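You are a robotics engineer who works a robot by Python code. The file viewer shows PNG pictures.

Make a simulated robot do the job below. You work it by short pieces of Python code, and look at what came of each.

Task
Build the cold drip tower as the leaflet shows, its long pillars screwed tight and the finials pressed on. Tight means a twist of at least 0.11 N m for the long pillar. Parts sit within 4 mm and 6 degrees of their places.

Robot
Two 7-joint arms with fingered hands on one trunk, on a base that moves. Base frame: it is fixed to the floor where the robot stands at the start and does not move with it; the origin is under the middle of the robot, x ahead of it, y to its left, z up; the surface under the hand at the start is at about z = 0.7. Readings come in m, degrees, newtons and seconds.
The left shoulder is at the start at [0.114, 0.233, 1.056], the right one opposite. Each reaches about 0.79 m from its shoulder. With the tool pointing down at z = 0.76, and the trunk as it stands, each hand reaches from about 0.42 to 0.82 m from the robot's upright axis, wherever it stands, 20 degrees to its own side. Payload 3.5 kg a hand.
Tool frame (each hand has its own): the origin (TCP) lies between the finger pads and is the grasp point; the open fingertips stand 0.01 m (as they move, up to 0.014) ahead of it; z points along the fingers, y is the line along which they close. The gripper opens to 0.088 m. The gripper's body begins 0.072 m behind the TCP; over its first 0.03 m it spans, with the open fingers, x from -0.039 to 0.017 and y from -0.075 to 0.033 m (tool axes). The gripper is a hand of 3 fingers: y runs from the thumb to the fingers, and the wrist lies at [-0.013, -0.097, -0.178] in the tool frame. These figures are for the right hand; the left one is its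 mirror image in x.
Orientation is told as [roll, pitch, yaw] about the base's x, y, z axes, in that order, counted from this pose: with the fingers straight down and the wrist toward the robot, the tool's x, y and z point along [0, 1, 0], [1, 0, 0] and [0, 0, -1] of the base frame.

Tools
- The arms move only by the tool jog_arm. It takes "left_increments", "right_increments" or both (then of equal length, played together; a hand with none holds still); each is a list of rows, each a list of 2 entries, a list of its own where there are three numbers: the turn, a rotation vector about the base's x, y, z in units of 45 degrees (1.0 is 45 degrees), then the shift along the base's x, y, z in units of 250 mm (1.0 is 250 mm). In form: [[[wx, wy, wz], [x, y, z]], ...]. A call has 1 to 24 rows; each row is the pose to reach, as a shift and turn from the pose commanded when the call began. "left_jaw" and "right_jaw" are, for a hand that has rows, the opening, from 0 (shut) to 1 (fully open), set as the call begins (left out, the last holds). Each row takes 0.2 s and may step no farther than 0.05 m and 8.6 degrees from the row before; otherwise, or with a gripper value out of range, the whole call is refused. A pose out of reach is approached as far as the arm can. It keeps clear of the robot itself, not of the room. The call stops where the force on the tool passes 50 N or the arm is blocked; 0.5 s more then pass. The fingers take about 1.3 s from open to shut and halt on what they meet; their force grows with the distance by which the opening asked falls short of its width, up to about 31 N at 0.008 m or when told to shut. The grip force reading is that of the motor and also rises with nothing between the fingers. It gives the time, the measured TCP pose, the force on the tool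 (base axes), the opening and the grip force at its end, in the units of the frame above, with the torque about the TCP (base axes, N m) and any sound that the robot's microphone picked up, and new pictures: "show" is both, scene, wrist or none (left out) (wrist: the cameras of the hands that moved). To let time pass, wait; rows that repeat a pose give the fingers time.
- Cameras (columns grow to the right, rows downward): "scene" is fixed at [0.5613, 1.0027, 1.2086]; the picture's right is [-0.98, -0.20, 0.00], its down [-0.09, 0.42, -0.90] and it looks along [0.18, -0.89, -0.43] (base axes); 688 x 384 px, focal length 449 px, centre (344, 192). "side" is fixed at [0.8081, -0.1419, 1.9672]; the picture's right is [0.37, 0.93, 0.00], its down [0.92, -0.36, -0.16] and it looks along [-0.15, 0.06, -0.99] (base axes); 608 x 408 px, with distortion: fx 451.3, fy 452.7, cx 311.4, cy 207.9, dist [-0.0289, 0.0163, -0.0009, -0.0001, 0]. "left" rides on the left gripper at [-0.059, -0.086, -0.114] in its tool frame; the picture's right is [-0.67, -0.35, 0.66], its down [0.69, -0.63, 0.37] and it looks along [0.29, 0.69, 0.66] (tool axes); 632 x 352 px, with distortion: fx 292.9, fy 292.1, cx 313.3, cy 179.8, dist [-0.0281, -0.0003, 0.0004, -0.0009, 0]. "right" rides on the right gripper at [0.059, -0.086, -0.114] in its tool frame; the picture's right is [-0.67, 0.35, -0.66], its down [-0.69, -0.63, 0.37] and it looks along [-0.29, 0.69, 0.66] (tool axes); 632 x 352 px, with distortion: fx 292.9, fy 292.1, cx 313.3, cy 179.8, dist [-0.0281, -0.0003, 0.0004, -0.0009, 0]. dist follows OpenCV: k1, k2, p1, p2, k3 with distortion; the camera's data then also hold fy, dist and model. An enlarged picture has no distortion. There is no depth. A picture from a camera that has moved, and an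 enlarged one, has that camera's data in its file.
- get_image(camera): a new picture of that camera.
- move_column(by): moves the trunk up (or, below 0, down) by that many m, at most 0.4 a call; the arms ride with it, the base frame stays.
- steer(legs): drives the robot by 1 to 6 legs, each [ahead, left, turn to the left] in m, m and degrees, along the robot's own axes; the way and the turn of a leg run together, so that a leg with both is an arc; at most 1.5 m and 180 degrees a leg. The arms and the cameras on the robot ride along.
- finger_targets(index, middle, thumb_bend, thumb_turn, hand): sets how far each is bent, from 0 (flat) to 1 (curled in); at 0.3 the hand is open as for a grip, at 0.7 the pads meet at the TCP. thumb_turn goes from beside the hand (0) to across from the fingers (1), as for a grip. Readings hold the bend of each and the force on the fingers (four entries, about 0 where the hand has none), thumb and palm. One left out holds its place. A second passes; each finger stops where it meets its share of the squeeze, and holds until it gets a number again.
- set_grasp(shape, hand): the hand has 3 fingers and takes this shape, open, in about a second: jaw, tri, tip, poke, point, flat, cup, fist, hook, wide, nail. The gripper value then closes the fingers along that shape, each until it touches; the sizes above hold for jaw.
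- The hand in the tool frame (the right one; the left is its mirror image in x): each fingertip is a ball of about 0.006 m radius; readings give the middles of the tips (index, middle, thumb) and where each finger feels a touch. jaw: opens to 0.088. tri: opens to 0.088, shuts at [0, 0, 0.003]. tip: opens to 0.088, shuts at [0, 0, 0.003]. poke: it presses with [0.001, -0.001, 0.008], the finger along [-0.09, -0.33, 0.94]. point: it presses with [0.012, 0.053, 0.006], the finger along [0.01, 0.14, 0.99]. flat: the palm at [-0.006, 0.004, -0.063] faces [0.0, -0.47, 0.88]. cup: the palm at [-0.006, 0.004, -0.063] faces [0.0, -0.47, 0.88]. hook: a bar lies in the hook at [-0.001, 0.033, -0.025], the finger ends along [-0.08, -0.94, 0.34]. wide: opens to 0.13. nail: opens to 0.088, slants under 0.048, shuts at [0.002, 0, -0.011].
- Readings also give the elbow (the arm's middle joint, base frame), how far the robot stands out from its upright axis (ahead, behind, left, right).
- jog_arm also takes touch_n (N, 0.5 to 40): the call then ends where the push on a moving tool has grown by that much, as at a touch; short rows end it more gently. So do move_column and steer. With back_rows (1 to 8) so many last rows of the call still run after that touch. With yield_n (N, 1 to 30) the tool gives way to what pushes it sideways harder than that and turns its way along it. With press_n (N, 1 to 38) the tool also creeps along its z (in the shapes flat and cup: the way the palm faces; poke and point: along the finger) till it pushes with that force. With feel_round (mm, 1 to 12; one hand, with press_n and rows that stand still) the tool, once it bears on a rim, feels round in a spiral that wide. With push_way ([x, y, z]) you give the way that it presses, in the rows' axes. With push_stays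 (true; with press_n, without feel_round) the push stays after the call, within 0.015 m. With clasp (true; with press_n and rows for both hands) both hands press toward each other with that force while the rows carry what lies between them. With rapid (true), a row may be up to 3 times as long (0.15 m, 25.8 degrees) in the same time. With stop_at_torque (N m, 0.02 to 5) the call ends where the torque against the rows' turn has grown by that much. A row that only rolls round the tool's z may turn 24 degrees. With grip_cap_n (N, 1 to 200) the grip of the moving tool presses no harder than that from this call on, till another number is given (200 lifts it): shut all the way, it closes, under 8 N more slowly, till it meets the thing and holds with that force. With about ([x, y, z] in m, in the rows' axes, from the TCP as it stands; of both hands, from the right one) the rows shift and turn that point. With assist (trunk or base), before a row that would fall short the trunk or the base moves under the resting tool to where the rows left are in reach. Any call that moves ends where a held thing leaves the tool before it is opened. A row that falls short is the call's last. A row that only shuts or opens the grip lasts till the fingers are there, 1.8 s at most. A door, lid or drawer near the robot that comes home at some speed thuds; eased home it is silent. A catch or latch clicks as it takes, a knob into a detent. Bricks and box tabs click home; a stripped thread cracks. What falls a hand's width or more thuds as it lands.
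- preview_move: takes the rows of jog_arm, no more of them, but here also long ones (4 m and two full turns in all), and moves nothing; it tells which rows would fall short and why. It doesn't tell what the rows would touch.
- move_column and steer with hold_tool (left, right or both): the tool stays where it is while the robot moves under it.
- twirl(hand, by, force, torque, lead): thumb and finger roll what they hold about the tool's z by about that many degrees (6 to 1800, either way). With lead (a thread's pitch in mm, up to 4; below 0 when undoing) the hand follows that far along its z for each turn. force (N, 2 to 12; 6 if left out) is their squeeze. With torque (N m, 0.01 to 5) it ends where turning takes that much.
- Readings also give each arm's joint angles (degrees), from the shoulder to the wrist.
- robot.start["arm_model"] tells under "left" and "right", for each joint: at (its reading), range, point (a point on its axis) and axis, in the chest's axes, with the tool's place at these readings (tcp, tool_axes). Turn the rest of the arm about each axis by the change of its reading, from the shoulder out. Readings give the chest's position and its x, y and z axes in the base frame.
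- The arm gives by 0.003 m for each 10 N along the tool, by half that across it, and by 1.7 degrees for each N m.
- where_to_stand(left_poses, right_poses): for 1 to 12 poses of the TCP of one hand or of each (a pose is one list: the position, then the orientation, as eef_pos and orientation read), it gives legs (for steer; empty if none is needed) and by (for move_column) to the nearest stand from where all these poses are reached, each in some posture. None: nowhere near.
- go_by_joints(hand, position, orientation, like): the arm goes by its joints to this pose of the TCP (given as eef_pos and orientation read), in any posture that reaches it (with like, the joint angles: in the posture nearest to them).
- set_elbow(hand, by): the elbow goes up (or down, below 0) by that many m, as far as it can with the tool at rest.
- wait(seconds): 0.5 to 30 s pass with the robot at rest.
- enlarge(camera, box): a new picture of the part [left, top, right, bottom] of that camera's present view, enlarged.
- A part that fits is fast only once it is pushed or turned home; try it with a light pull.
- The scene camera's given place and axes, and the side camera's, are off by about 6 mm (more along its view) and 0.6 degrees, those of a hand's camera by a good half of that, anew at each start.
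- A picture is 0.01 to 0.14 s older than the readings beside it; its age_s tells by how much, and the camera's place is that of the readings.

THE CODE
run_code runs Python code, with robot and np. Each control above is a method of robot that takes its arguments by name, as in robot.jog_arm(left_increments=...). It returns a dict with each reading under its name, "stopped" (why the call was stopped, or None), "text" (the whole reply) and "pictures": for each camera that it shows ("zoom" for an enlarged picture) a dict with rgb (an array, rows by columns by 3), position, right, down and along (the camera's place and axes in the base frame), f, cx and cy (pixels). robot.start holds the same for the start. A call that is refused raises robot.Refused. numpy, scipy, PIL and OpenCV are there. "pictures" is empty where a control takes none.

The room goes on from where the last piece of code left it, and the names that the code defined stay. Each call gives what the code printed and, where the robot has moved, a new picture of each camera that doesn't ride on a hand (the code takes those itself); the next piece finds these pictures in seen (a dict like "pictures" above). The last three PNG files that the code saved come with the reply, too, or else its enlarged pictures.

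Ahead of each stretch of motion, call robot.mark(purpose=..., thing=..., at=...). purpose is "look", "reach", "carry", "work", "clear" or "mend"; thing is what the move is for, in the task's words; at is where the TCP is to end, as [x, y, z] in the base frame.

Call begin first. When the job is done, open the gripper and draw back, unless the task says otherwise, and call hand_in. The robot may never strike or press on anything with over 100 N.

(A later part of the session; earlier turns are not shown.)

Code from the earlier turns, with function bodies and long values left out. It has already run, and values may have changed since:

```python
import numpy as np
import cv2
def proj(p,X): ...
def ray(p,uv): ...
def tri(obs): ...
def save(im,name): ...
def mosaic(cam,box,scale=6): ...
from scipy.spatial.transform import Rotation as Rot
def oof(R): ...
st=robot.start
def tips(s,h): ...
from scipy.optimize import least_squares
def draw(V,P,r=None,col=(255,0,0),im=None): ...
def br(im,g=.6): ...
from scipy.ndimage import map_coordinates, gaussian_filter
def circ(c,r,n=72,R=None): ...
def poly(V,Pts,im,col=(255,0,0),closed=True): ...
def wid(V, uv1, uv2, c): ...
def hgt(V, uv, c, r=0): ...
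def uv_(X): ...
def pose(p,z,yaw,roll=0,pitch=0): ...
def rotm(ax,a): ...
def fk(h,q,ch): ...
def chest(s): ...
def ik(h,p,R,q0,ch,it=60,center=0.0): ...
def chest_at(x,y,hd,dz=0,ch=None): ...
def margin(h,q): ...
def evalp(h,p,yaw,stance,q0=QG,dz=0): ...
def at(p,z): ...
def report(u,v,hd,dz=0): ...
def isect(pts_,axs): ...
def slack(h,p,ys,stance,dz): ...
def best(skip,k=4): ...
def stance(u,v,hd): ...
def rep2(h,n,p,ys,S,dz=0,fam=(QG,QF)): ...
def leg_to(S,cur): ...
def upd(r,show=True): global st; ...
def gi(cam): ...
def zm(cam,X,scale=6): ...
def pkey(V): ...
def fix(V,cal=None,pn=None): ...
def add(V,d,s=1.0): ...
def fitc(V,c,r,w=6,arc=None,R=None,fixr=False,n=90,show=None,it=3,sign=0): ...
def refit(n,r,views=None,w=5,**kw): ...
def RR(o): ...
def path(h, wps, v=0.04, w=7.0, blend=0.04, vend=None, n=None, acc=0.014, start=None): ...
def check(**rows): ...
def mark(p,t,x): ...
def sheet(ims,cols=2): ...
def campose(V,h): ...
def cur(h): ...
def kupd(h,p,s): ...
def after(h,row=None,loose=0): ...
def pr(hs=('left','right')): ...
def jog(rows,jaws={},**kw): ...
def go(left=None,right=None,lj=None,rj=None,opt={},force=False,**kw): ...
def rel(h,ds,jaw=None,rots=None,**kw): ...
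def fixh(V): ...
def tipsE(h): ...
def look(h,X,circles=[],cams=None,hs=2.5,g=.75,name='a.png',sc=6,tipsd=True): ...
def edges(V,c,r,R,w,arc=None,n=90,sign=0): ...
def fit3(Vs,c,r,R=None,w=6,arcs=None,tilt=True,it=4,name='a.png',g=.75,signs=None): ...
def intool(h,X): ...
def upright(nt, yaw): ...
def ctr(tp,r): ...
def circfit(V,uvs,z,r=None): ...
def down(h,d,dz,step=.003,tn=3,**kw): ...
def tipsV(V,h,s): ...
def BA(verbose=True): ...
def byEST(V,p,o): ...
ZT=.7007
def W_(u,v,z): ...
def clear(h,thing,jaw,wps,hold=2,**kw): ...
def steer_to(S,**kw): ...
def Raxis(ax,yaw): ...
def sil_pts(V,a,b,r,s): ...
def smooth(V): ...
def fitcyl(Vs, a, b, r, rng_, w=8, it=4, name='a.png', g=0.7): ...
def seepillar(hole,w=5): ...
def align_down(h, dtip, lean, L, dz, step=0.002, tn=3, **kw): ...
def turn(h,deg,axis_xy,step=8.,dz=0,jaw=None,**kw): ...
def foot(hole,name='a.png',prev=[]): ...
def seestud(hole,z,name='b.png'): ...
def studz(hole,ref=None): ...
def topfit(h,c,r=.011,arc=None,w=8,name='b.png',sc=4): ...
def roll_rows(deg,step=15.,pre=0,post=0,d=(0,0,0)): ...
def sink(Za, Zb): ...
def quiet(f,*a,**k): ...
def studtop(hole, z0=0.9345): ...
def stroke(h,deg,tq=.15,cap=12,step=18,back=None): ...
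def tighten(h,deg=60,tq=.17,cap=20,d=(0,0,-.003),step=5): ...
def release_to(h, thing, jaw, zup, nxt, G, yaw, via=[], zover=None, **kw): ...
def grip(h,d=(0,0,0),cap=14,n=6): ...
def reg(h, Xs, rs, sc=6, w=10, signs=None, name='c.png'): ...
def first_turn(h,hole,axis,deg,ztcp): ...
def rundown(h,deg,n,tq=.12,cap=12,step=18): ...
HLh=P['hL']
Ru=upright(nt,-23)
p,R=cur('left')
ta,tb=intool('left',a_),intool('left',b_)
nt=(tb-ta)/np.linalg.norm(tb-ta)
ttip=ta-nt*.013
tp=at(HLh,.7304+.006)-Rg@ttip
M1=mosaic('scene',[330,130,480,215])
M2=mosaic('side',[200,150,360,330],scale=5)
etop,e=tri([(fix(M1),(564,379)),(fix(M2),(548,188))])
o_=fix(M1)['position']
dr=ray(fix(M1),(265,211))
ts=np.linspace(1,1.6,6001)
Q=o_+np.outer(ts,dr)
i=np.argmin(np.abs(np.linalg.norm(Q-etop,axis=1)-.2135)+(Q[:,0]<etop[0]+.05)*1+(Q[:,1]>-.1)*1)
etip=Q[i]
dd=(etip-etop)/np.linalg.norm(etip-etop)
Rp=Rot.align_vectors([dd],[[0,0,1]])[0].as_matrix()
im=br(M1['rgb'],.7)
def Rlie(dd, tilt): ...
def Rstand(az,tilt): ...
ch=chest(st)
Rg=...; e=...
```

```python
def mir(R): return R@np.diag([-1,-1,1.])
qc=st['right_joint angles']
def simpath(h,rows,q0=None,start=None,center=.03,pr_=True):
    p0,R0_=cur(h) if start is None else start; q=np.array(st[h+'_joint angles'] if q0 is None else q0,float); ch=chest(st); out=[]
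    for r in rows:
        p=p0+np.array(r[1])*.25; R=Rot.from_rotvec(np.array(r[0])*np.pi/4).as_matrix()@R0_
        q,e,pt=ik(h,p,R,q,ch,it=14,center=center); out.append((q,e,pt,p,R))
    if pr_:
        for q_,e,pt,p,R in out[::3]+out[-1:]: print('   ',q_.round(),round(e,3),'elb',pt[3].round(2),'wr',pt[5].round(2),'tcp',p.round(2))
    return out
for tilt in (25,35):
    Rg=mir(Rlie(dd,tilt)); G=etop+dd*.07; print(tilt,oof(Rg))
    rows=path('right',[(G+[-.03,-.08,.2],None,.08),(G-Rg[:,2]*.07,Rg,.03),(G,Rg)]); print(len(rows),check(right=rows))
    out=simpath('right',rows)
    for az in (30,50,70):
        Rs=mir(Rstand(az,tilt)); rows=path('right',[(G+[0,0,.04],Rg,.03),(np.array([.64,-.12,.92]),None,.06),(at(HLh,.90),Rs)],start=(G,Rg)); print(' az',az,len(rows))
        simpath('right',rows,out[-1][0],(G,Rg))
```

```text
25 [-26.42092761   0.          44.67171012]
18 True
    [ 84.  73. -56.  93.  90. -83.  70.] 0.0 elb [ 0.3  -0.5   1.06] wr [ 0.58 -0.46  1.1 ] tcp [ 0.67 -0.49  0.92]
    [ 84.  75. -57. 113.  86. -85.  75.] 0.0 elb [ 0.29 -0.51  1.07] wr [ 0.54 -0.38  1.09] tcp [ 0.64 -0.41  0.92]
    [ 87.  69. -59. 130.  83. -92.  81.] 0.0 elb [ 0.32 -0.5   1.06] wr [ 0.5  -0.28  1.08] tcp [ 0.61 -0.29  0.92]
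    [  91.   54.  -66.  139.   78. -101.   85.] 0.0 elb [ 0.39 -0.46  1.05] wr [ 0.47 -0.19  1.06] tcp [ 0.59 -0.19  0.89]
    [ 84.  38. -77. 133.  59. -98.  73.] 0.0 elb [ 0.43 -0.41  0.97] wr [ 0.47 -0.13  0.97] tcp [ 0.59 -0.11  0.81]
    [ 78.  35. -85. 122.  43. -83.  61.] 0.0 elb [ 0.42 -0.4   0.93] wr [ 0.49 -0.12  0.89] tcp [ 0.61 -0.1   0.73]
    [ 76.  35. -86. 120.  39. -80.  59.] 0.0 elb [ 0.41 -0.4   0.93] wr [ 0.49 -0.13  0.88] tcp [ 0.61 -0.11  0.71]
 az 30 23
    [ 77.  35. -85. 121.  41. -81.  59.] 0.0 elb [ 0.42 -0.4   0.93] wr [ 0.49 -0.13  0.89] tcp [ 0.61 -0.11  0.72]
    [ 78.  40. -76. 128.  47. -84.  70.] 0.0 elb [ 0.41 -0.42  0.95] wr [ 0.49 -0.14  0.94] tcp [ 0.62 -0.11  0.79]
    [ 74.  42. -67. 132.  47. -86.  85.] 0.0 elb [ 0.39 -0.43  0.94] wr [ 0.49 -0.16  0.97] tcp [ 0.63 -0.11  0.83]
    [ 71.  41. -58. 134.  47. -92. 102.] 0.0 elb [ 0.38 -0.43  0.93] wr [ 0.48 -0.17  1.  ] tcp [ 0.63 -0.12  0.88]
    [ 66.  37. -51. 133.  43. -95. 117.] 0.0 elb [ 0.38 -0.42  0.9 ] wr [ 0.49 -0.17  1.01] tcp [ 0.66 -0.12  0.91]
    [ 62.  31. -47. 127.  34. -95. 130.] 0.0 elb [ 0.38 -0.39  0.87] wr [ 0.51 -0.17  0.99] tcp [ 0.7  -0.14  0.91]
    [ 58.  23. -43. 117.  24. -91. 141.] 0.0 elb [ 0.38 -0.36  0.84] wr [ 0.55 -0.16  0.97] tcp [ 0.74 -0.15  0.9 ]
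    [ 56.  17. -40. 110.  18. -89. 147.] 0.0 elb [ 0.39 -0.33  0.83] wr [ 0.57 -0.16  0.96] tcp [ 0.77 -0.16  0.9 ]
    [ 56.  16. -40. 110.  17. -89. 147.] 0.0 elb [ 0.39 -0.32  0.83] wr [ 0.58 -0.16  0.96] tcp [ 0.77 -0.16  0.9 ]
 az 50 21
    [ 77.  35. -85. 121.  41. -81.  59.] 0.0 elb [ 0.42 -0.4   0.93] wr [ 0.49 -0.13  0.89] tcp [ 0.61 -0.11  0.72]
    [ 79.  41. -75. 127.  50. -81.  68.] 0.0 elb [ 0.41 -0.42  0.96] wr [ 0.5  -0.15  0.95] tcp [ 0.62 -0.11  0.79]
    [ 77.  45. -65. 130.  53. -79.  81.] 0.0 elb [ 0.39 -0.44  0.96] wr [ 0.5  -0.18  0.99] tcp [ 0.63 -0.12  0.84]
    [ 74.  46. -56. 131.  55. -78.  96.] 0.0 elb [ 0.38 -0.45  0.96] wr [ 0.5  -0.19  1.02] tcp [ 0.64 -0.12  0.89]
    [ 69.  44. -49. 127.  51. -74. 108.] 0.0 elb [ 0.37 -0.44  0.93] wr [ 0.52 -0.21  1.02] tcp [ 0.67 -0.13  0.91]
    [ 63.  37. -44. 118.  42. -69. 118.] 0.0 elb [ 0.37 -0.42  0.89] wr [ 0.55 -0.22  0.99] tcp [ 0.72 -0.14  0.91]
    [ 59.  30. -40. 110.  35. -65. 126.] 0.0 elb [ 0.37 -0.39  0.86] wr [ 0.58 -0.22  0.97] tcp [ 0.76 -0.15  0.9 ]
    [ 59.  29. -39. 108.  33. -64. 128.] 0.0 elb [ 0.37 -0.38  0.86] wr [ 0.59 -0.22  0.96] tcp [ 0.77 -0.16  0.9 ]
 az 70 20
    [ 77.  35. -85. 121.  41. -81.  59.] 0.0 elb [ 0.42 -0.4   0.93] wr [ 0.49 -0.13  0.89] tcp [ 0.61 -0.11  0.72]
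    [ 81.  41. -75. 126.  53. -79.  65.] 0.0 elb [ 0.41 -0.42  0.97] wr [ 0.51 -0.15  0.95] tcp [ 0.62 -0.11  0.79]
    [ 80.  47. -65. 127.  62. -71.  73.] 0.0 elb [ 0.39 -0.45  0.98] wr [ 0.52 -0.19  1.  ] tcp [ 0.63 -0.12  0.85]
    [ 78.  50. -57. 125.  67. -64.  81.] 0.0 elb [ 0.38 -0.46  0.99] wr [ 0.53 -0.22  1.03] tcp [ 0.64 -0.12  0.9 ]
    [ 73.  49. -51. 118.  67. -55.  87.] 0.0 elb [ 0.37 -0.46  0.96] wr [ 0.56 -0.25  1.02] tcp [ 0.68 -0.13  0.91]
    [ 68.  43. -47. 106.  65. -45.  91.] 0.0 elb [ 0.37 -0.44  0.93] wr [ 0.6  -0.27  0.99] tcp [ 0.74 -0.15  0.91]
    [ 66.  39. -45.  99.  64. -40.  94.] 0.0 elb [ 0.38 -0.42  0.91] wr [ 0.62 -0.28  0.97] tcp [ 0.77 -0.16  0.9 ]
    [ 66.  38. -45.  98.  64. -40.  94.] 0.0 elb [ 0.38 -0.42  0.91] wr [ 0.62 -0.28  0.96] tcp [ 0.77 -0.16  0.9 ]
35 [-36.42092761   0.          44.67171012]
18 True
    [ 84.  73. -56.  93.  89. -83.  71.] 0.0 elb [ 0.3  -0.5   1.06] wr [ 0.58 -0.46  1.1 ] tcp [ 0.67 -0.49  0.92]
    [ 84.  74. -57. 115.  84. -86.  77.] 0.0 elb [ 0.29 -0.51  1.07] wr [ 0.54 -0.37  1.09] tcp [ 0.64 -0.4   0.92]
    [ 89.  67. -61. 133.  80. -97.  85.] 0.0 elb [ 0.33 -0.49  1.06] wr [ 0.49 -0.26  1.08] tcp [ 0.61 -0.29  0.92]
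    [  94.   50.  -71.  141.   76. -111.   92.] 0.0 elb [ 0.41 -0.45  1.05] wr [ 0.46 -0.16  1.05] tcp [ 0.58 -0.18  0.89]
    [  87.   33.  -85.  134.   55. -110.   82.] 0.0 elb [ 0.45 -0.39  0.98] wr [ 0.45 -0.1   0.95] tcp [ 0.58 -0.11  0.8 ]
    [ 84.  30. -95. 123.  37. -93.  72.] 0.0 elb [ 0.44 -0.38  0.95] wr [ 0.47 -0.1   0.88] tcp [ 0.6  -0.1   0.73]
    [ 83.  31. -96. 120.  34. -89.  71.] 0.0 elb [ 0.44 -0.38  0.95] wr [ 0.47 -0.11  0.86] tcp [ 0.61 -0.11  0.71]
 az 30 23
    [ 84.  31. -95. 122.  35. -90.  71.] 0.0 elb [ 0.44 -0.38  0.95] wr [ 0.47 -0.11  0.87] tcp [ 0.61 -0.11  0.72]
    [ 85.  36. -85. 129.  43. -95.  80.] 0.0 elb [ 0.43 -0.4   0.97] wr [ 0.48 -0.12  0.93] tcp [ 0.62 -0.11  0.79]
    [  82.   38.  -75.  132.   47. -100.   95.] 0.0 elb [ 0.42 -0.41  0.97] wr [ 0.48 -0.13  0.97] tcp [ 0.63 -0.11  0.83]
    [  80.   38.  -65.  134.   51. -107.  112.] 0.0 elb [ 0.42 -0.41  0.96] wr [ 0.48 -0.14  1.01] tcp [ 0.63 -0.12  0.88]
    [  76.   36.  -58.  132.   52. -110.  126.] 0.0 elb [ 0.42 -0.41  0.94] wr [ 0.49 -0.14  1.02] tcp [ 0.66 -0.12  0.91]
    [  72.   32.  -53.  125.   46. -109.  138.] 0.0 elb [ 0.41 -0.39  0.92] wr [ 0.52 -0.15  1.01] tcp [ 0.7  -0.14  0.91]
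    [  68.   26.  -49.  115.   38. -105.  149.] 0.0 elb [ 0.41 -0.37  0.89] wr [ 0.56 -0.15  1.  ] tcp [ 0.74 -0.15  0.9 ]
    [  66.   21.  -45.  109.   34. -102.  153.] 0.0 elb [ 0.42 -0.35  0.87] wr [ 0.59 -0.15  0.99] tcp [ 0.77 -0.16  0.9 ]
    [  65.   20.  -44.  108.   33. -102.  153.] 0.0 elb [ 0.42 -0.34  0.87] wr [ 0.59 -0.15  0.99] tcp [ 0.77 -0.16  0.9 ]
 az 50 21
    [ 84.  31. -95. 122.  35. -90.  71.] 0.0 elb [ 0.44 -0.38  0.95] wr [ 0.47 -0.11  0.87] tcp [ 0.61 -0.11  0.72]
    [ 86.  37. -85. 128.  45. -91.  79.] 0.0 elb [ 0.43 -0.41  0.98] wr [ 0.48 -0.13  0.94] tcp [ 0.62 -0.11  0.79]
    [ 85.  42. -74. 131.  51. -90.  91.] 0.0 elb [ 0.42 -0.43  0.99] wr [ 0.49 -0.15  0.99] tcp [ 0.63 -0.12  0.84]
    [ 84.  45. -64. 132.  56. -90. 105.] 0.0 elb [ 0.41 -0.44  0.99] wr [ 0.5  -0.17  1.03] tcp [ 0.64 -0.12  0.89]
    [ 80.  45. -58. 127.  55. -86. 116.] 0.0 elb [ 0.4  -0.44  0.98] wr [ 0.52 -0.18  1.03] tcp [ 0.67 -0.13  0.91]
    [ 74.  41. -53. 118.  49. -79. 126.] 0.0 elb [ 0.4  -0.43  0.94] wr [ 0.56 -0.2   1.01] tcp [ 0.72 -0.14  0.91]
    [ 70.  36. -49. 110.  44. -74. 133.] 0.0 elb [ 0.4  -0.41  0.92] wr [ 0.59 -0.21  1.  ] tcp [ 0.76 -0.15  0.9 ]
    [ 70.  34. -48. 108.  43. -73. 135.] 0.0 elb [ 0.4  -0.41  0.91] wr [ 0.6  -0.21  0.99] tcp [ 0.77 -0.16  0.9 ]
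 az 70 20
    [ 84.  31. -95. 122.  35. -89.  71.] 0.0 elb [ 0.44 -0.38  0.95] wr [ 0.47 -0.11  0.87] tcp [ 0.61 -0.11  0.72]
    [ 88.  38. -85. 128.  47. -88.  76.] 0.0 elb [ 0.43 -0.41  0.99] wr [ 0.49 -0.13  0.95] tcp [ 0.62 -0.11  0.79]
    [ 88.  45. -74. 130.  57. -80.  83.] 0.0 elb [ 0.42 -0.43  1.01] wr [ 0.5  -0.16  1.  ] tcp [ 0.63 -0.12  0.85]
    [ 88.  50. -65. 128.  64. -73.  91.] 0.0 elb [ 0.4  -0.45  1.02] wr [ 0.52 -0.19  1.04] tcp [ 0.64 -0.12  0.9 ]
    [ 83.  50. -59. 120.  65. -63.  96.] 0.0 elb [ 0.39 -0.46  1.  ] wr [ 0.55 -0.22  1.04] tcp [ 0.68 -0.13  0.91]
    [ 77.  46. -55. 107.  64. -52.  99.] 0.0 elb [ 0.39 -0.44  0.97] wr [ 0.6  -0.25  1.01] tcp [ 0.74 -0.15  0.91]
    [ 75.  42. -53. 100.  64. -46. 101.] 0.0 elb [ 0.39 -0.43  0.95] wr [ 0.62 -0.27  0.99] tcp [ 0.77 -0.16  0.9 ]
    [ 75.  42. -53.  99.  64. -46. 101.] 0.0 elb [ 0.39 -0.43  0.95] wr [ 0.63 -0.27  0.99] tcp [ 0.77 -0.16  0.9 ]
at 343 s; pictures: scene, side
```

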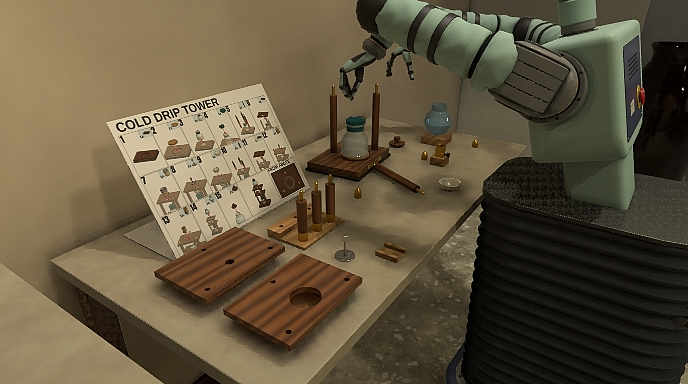

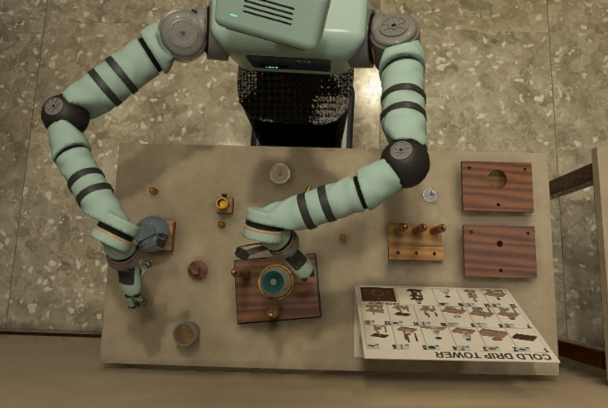

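```python
p,R=cur('left'); wp=W_(.70,.52,.90)
mark('clear','long pillar',wp)
go(left=[(W_(.73,.26,.965),None,.06),(wp,-23)],lj=.9)
Mx=mosaic('side',[255,175,325,270],scale=6); Ms=zm('scene',(etop+etip)/2,6)
def fitline(Vs,a,b,r,rng_,w=6,it=4,name='a.png'):
    # a lying or slanted cylinder: both ends move across the axis
    a=np.array(a,float);b=np.array(b,float); Ws=[fix(V) for V in Vs]
    for k in range(it):
        ax=(b-a)/np.linalg.norm(b-a); e1=np.cross(ax,[.3,.5,.8]); e1/=np.linalg.norm(e1); B_=np.c_[e1,np.cross(ax,e1)]; E=[]
        for V,rg in zip(Ws,rng_):
            s=np.linspace(*rg,30); im=smooth(V); H,W=im.shape[:2]
            u=proj(V,sil_pts(V,a,b,r,s)); t=proj(V,sil_pts(V,a,b,r,s+1e-3))-u; t/=np.linalg.norm(t,axis=1)[:,None]; nn=np.c_[t[:,1],-t[:,0]]
            ww=max(2,w/1.7**k); ss=np.arange(-ww-.5,ww+.51,.25); Q=u[:,None]+ss[None,:,None]*nn[:,None]
            prof=np.stack([map_coordinates(im[...,j],[Q[...,1],Q[...,0]],order=1,mode='nearest') for j in range(3)],-1)
            gg=np.linalg.norm(prof[:,4:]-prof[:,:-4],axis=2); j=gg.argmax(1); pt_=u+ss[2:-2][j][:,None]*nn
            ok=(u[:,0]>3)&(u[:,0]<W-3)&(u[:,1]>3)&(u[:,1]<H-3)&(gg.max(1)>3); E.append((V,s,ok,pt_,nn))
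        def f(x): return np.concatenate([((proj(V,sil_pts(V,a+B_@x[:2],b+B_@x[2:],r,s))-pt_)*nn).sum(1)[ok] for V,s,ok,pt_,nn in E]+[x*150])
        s_=least_squares(f,np.zeros(4),loss='cauchy',f_scale=.8,x_scale=1e-3); a=a+B_@s_.x[:2]; b=b+B_@s_.x[2:]
    Rp=Rot.align_vectors([b-a],[[0,0,1]])[0].as_matrix(); ims=[]
    for V,s,ok,pt_,nn in E:
        im=br(V['rgb'],.7); poly(V,circ(a,r,R=Rp),im); poly(V,circ(b,r,R=Rp),im)
        for q in pt_[ok]: cv2.circle(im,(int(q[0]*8),int(q[1]*8)),8,(0,255,0),-1,cv2.LINE_AA,3)
        ims.append(im)
    if name: save(sheet(ims),name)
    print('axis',a.round(4),b.round(4),'res',np.median(np.abs(s_.fun)).round(2)); return a,b
wa,wb=fitline([Ms,Mx],etop+dd*.0265,etop+dd*.2015,.011,[(.05,.95),(.05,.95)])
```

```text
rows 14 t 346.3 stopped: None {}
  left [0.8447, 0.2082, 0.901] [-0.3, -0.3, -22.8] F [-0.4, -0.3, 0.0] M [0.0, -0.01, 0.02] open 0.0808 grip 0.0 [0.0, 0.0, 0.0, 0.1, 0.0, 0.0] q [88, 111, -79, 117, 94, -52, 54]
  EST left [0.8458 0.2076 0.9004] [ -0.34  -0.25 -22.83] innov [-1.9  0.4  0.7] sd [0.9 0.9 0.9]
axis [ 0.5803 -0.0784  0.7114] [ 0.7032 -0.2029  0.7163] res 0.47
at 346 s; pictures: scene, side, a.png
```

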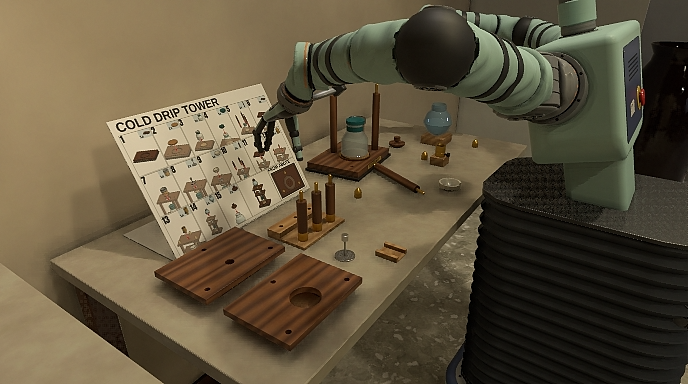

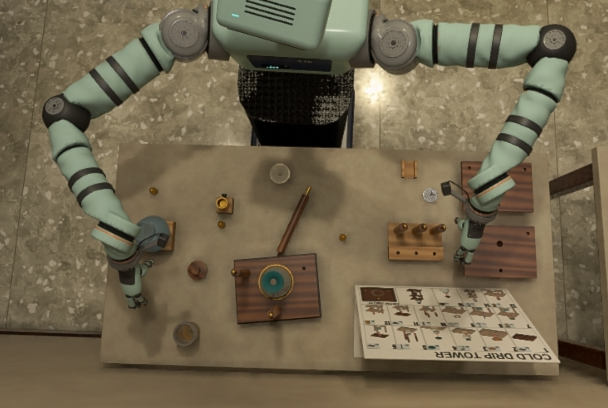

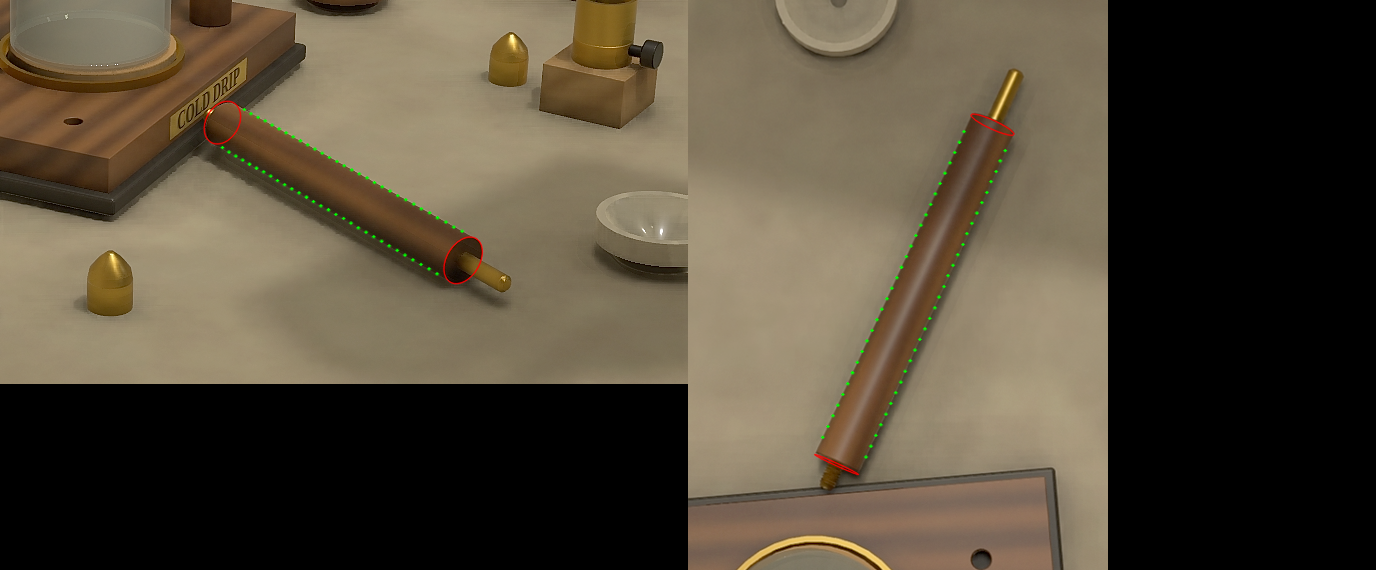

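```python
dd=(wb-wa)/np.linalg.norm(wb-wa); TI=30
Rg=mir(Rlie(dd,TI)); G=wa+dd*.048+[0,0,.0012]
mark('mend','long pillar',G)
upd(robot.set_grasp(shape='jaw',hand='right'),False)
go(right=[(G+[-.03,-.08,.2],None,.08),(G-Rg[:,2]*.08,Rg,.03),(G-Rg[:,2]*.016,Rg)],rj=.48)
print(st['right_elbow'])
Rp=Rot.align_vectors([dd],[[0,0,1]])[0].as_matrix()
Vs=look('right',G,[(wa,.011,Rp),(wb,.011,Rp),(wa+dd*.048,.011,Rp)],hs=1.6)
```

```text
rows 18 t 351.3 stopped: None {}
  right [0.6079, -0.1069, 0.7278] [-31.6, 0.1, 44.6] F [0.9, -0.4, 0.0] M [0.0, -0.03, 0.0] open 0.0419 grip 0.1 [0.0, 0.0, 0.0, 0.0, 0.0, 0.1] q [80, 34, -89, 123, 39, -88, 66]
  EST right [ 0.6079 -0.1067  0.7279] [-31.65   0.11  44.56] innov [-0.3 -0.2  0.6] sd [0.9 0.9 0.8]
[0.4277, -0.3932, 0.9452]
at 351 s; pictures: scene, side, a.png
```

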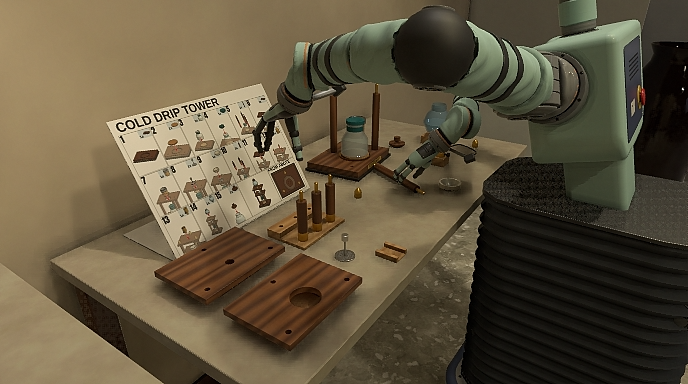

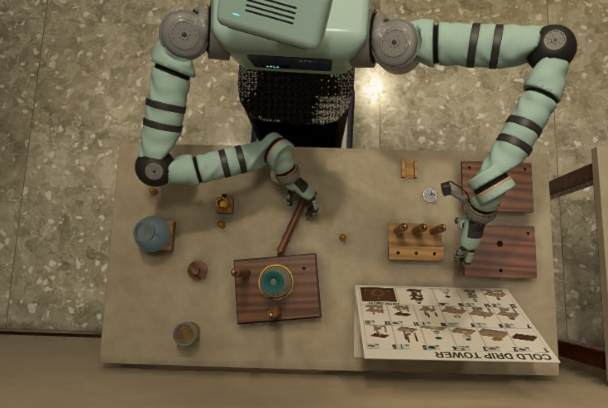

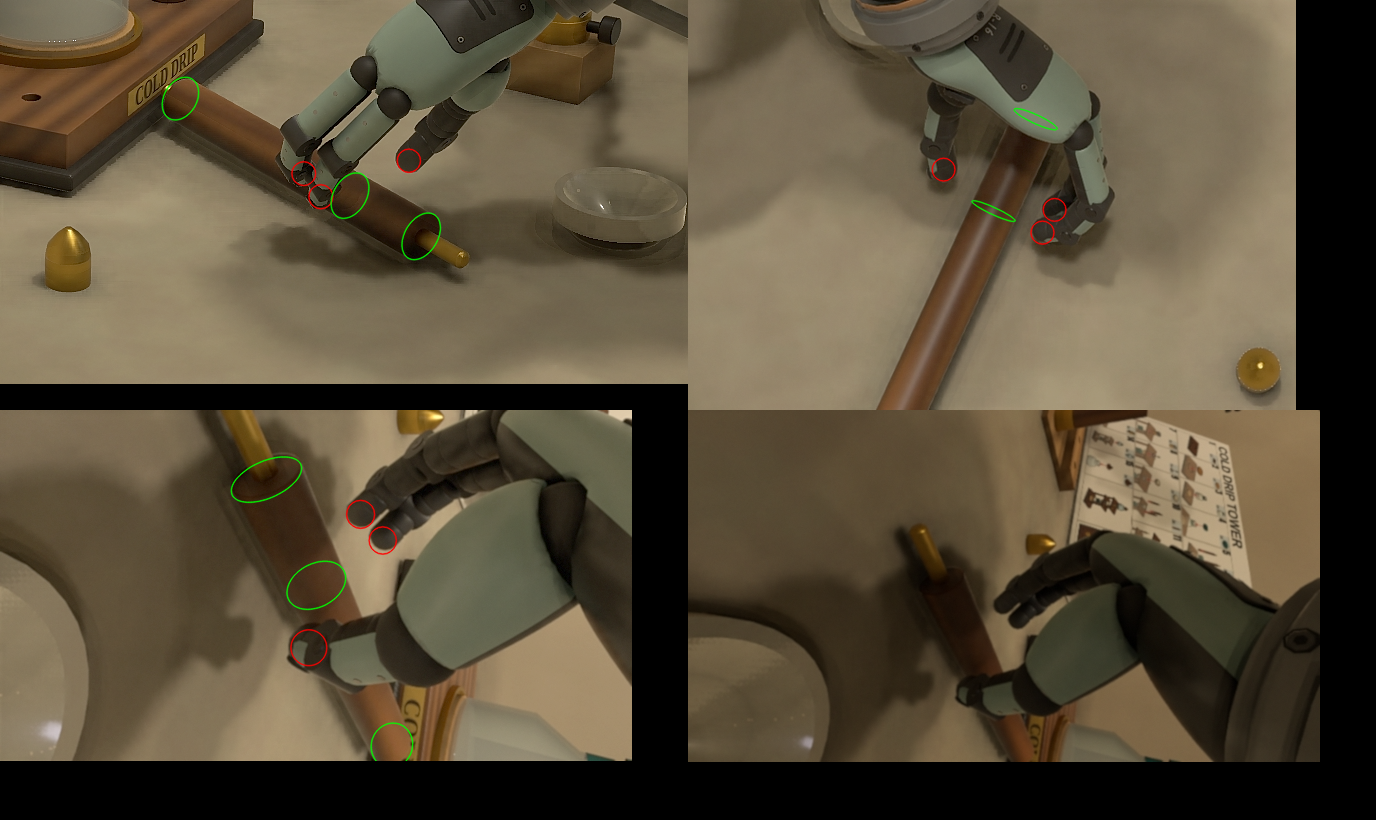

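```python
go(right=[(G,Rg)],opt=dict(v=.008,acc=.006),rj=.40)
grip('right',(0,0,0),10,7)
Vs=look('right',G,[(wa,.011,Rp),(wb,.011,Rp),(wa+dd*.048,.011,Rp)],hs=2.2,sc=8)
```

```text
rows 4 t 352.6 stopped: None {}
  right [0.6151, -0.1132, 0.7136] [-31.6, 0.1, 44.6] F [0.2, 0.1, 0.4] M [-0.02, -0.01, -0.02] open 0.0362 grip 0.0 [0.0, 0.0, 0.0, 0.0, 0.0, 0.1] q [80, 34, -91, 120, 36, -84, 65]
  EST right [ 0.6146 -0.1129  0.7138] [-31.65   0.12  44.55] innov [ 1.5 -0.9 -0.3] sd [0.7 0.7 0.7]
t 356.0 stopped: None {'left_mean force': [-0.03, -0.08, 0.05], 'right_mean force': [0.11, 0.21, 0.27], 'right_touch': [[0.0053, 0.0096, 0.002], [-0.0084, 0.0097, 0.0042], [0.0006, -0.01, 0.002]]}
  right [0.6146, -0.1124, 0.7138] [-31.6, 0.1, 44.6] F [0.0, 0.0, -0.2] M [-0.01, -0.01, 0.0] open 0.0179 grip 9.9 [5.4, 3.4, 0.0, 0.0, 8.9, 0.0] q [80, 34, -91, 120, 36, -83, 65]
  EST right [ 0.6146 -0.1128  0.7135] [-31.62   0.1   44.6 ] innov [ 0.1  0.3 -0.9] sd [0.6 0.6 0.6]
  tips [[0.0047, 0.0142, 0.0025], [-0.0087, 0.0133, 0.003], [0.0013, -0.0148, 0.0022]]
at 356 s; pictures: scene, side, a.png
```

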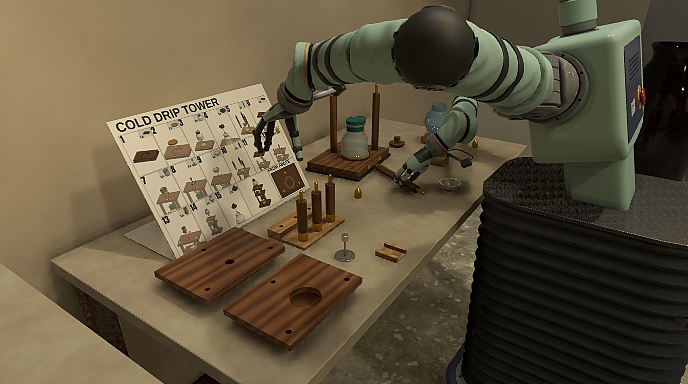

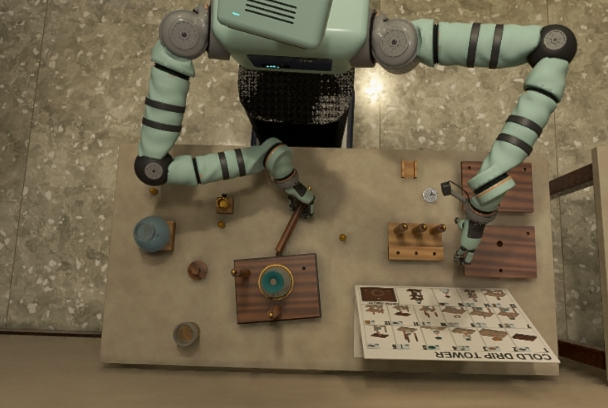

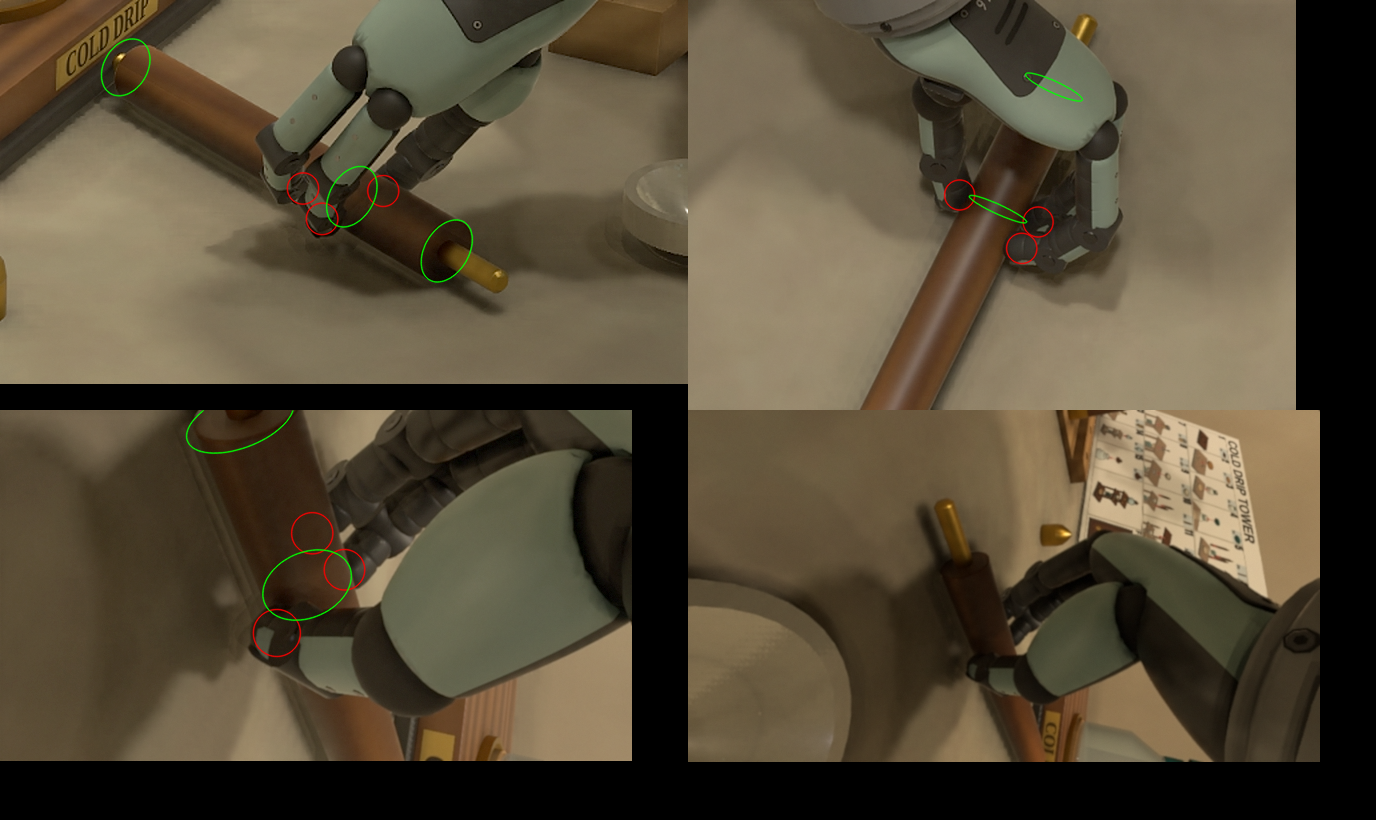

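```python
p,R=cur('right'); ta,tb=intool('right',wb),intool('right',wa)
mark('carry','long pillar',at(HLh,.865))
go(right=[(p-dd*.015+[0,0,.035],R)],opt=dict(v=.015,acc=.007),rj=0,grip_cap_n=12)
p,R=cur('right'); c_=p+R@(ta+tb)/2
a_,b_=fitline([zm('scene',c_,6),zm('side',c_,5)],p+R@ta,p+R@tb,.011,[(.03,.55),(.03,.6)],w=8)
print(ta,tb); ta,tb=intool('right',a_),intool('right',b_); print(ta,tb)
nt=(tb-ta)/np.linalg.norm(tb-ta); ttip=ta-nt*.013
def upright2(nt,R):
    n=R@nt; ax=np.cross(n,[0,0,1.]); s=np.linalg.norm(ax); return rotm(ax/s,np.arctan2(s,n[2]))@R
Rs=upright2(nt,mir(Rstand(60,TI))); tp=at(HLh,.7304+.007)-Rs@ttip; print(tp,oof(Rs))
wps=[(np.array([.625,-.11,.895]),None,.07),(at(tp,.905)+[-.035,.01,0],Rs,.03),(tp,Rs)]
rows=path('right',wps,v=.034); print(len(rows),check(right=rows))
for q_,e,pt,pp,RR_ in simpath('right',rows,pr_=False): t_=pp+RR_@ttip; print(uv_(t_),uv_(pp),pt[3].round(2))
```

```text
rows 6 t 357.5 stopped: None {'right_touch': [[0.004, 0.0089, 0.0018], [-0.0079, 0.0093, 0.0042], [0.001, -0.0116, 0.0019]]}
  right [0.6034, -0.1025, 0.7484] [-31.5, 0.1, 44.7] F [0.2, 0.6, 0.2] M [-0.03, 0.01, 0.0] open 0.0171 grip 12.3 [6.3, 3.3, 0.1, 0.1, 9.8, 0.0] q [82, 34, -87, 126, 43, -91, 67]
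  EST right [ 0.604  -0.1023  0.7482] [-31.56   0.12  44.64] innov [-0.6 -0.5  0.2] sd [0.6 0.6 0.6]
axis [ 0.6917 -0.1934  0.7459] [ 0.5686 -0.0686  0.7538] res 0.55
[-0.10901898 -0.0002314   0.06388277] [ 0.04253606 -0.00028516 -0.02361863]
[-0.10659987 -0.00157732  0.06812221] [ 0.03859498 -0.00148423 -0.03034131]
[ 0.77163942 -0.15376905  0.87686136] [ 5.58569413e+01 -3.04015076e-02 -2.99989004e+01]
20 True
[0.7242 0.0834 0.7466] [0.5969 0.1403 0.7524] [ 0.43 -0.39  0.95]
[0.723  0.0787 0.7498] [0.5986 0.1404 0.7631] [ 0.43 -0.4   0.96]
[0.7205 0.0729 0.7542] [0.601  0.1405 0.779 ] [ 0.42 -0.41  0.96]
[0.7169 0.0682 0.7585] [0.6035 0.1406 0.7953] [ 0.42 -0.41  0.96]
[0.7125 0.0651 0.7628] [0.606  0.1407 0.8116] [ 0.41 -0.42  0.97]
[0.7074 0.0634 0.7672] [0.6085 0.1409 0.8279] [ 0.41 -0.43  0.97]
[0.7025 0.0633 0.771 ] [0.6119 0.1411 0.8432] [ 0.4  -0.43  0.97]
[0.6985 0.065  0.7738] [0.6167 0.1415 0.857 ] [ 0.39 -0.44  0.97]
[0.6956 0.0683 0.7754] [0.6231 0.142  0.8691] [ 0.39 -0.44  0.97]
[0.6941 0.0734 0.7761] [0.6312 0.1428 0.8794] [ 0.39 -0.44  0.97]
[0.6941 0.08   0.7759] [0.6409 0.1438 0.888 ] [ 0.38 -0.44  0.96]
[0.6963 0.0882 0.7745] [0.6527 0.145  0.8942] [ 0.38 -0.44  0.95]
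[0.7003 0.0978 0.7722] [0.6664 0.1464 0.8985] [ 0.38 -0.44  0.95]
[0.7069 0.1089 0.7689] [0.6822 0.148  0.9005] [ 0.38 -0.44  0.94]
[0.7143 0.1209 0.7663] [0.6986 0.1498 0.9019] [ 0.38 -0.43  0.93]
[0.7231 0.1339 0.7645] [0.7157 0.1516 0.9027] [ 0.38 -0.43  0.92]
[0.7377 0.1467 0.7591] [0.7372 0.154  0.8984] [ 0.38 -0.42  0.91]
[0.754  0.1528 0.7489] [0.7558 0.1561 0.8884] [ 0.38 -0.41  0.9 ]
[0.7645 0.1542 0.7408] [0.7664 0.1574 0.8803] [ 0.39 -0.41  0.9 ]
[0.7689 0.1547 0.7374] [0.7708 0.1579 0.8769] [ 0.39 -0.41  0.9 ]
at 358 s; pictures: scene, side, a.png
```

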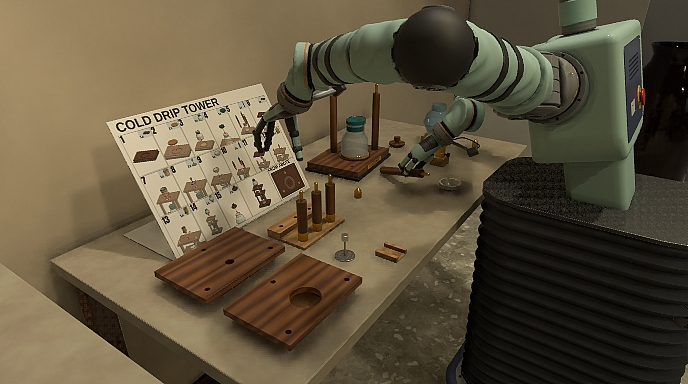

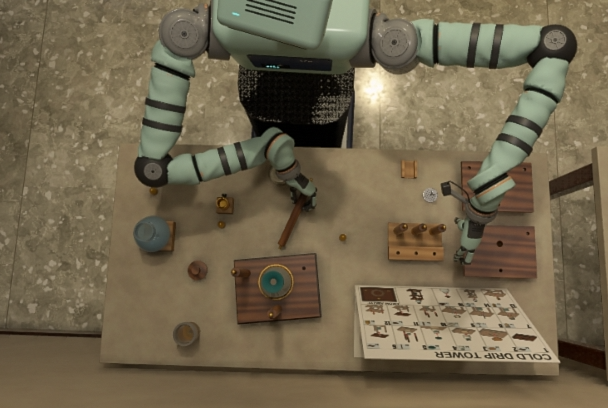

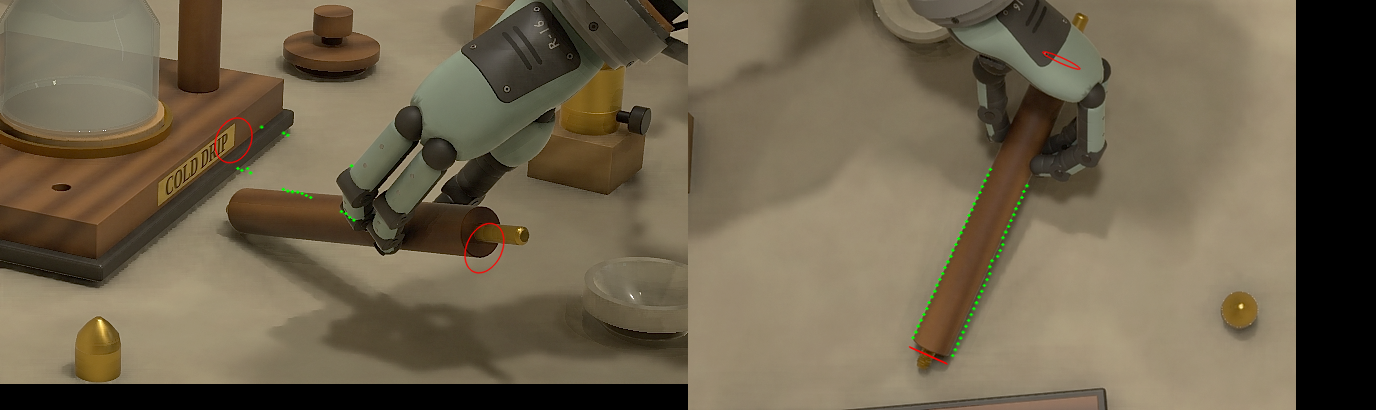

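```python
Va=zm('scene',c_,6); Vb=zm('side',c_,5)
tA,e1=tri([(fix(Va),(523,235)),(fix(Vb),(1081-688,18))]); tB,e2=tri([(fix(Va),(226,212)),(fix(Vb),(923-688,366))]); print(tA,tB,e1,e2,np.linalg.norm(tA-tB))
d2=(tB-tA)/np.linalg.norm(tB-tA)
a_,b_=fitline([Va,Vb],tA+d2*.2015,tA+d2*.0265,.011,[(.03,.5),(.03,.6)],w=5)
ta,tb=intool('right',a_),intool('right',b_); nt=(tb-ta)/np.linalg.norm(tb-ta); ttip=ta-nt*.013; print(ta,tb,nt,np.degrees(np.arctan2(-nt[2],nt[0])))
s=(ta@nt); print('closest to tcp',ta-nt*s)
p,R=cur('right'); tip0=p+R@ttip; print(tip0,uv_(tip0))
save(sheet([br(fixh(zm('right',p,2.2))['rgb']),gi('right')['rgb']]),'b.png')
```

```text
[ 0.55337895 -0.05099444  0.76841018] [ 0.69364225 -0.1996023   0.70603253] [0.00048538428228256614, 0.0004853842822824305] [0.000981841794828389, 0.0009818417948281716] 0.21365640610039102
axis [ 0.6848 -0.1924  0.7107] [ 0.571  -0.0692  0.7607] res 0.24
[-0.08342386 -0.00566358  0.09526077] [ 0.0331786  -0.00020292 -0.03513797] [ 0.66624772  0.03120135 -0.74507748] 48.19694134434543
closest to tcp [ 0.0010126  -0.0017093   0.00083388]
[ 0.69329596 -0.20152123  0.70693974] [0.7171 0.0835 0.7069]
at 358 s; pictures: a.png, b.png
```

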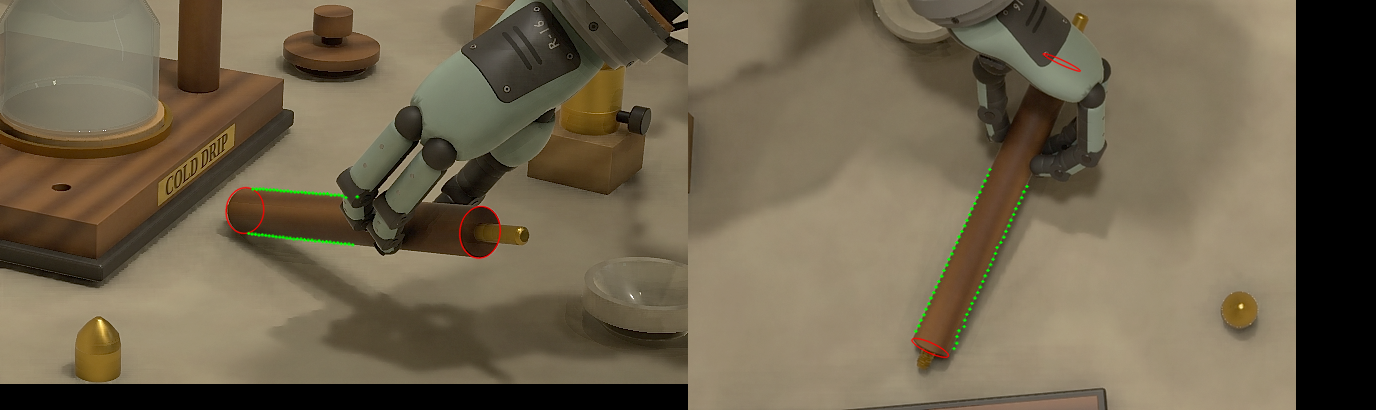

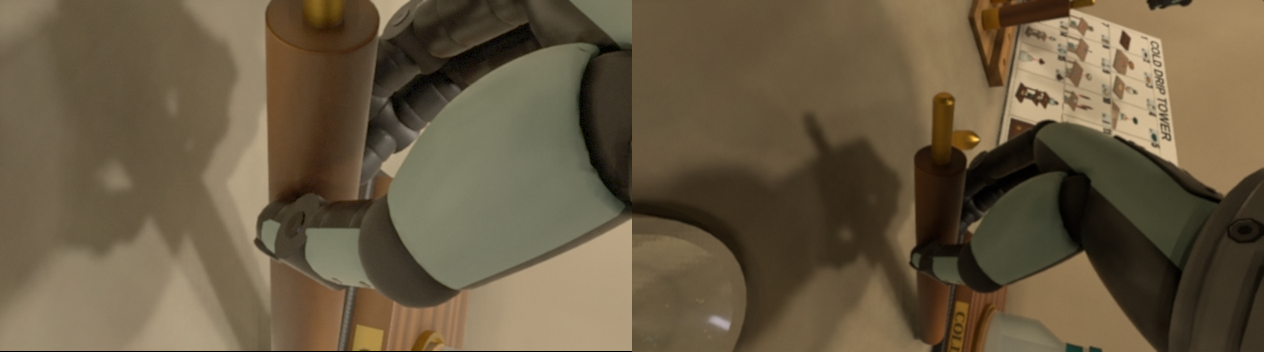

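```python
Rs=upright2(nt,mir(Rstand(62,48))); n0=R@nt
Rend=upright2(nt,R); tw=Rot.from_matrix(Rs@Rend.T).as_rotvec()[2]; wv=Rot.from_matrix(Rend@R.T).as_rotvec(); print(np.degrees(tw),np.degrees(np.linalg.norm(wv)))
N=19; ss=np.r_[.4,.8,np.ones(N-4),.8,.4]; ss=np.cumsum(ss)/ss.sum(); rows=[]
for s in ss:
    R1=Rot.from_rotvec(wv*s).as_matrix()@R; n1=R1@nt; R1=rotm(n1,tw*s)@R1; el=np.arcsin(min(1,n1[2]))
    zt=ZT+max(.011*np.cos(el)-.013*np.sin(el),.003*np.cos(el))+.0005+.006*s**2
    p1=at(tip0,zt)-R1@ttip
    rows.append([(Rot.from_matrix(R1@R.T).as_rotvec()/(np.pi/4)).tolist(),((p1-p)/.25).tolist()])
print(check(right=rows)); out=simpath('right',rows)
jog({'right':rows}); print(st['right_elbow'])
def seeR(w=8,name='a.png',rg=[(.03,.62),(.03,.6)]):
    p,R=cur('right'); c_=p+R@(ta+tb)/2
    return fitcyl([zm('scene',c_,4.5),fixh(zm('right',p+R@ta*.4,1.5))],p+R@ta,p+R@tb,.011,rg,w=w,name=name)
a_,b_=seeR(); print(intool('right',a_),intool('right',b_))
save(br(zm('side',b_,5)['rgb']),'b.png')
```

```text
-71.38805140872672 73.3732888517371
True
    [ 82.  35. -87. 126.  42. -88.  67.] 0.0 elb [ 0.43 -0.4   0.95] wr [ 0.48 -0.12  0.91] tcp [ 0.6  -0.1   0.75]
    [ 78.  43. -80. 128.  38. -74.  70.] 0.0 elb [ 0.4  -0.43  0.96] wr [ 0.48 -0.16  0.93] tcp [ 0.61 -0.11  0.78]
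    [ 73.  49. -73. 129.  37. -62.  76.] 0.0 elb [ 0.37 -0.45  0.95] wr [ 0.49 -0.2   0.94] tcp [ 0.63 -0.13  0.8 ]
    [ 69.  52. -66. 127.  37. -56.  85.] 0.0 elb [ 0.34 -0.46  0.95] wr [ 0.5  -0.23  0.94] tcp [ 0.64 -0.14  0.82]
    [ 65.  53. -59. 125.  40. -55.  96.] 0.0 elb [ 0.33 -0.47  0.94] wr [ 0.51 -0.25  0.95] tcp [ 0.66 -0.16  0.84]
    [ 64.  52. -54. 121.  46. -59. 108.] 0.0 elb [ 0.33 -0.47  0.94] wr [ 0.53 -0.26  0.96] tcp [ 0.68 -0.19  0.84]
    [ 65.  51. -52. 118.  52. -64. 117.] 0.0 elb [ 0.34 -0.46  0.94] wr [ 0.55 -0.27  0.97] tcp [ 0.69 -0.2   0.85]
    [ 65.  51. -52. 118.  52. -64. 117.] 0.0 elb [ 0.34 -0.46  0.94] wr [ 0.55 -0.27  0.97] tcp [ 0.69 -0.2   0.85]
t 361.7 stopped: None {'right_touch': [[0.004, 0.0099, 0.0024], [-0.0087, 0.0086, 0.0045], [-0.0007, -0.0111, 0.0026]]}
  right [0.693, -0.2031, 0.8473] [41.8, -2.1, -28.4] F [0.4, 0.6, -1.9] M [0.0, -0.04, 0.01] open 0.0171 grip 12.0 [6.4, 4.6, 0.0, 0.1, 10.6, 0.1] q [65, 51, -52, 119, 52, -66, 118]
  EST right [ 0.6941 -0.2033  0.8469] [ 41.77  -2.09 -28.34] innov [-0.4  0.5 -0.1] sd [0.6 0.6 0.6]
[0.3377, -0.4655, 0.9346]
axis [ 0.696  -0.2026  0.7202] [ 0.6932 -0.202   0.8952] res 0.52
[-0.08321057 -0.00324344  0.09556959] [ 0.03274459  0.00035212 -0.03549844]
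at 362 s; pictures: scene, side, a.png, b.png
```

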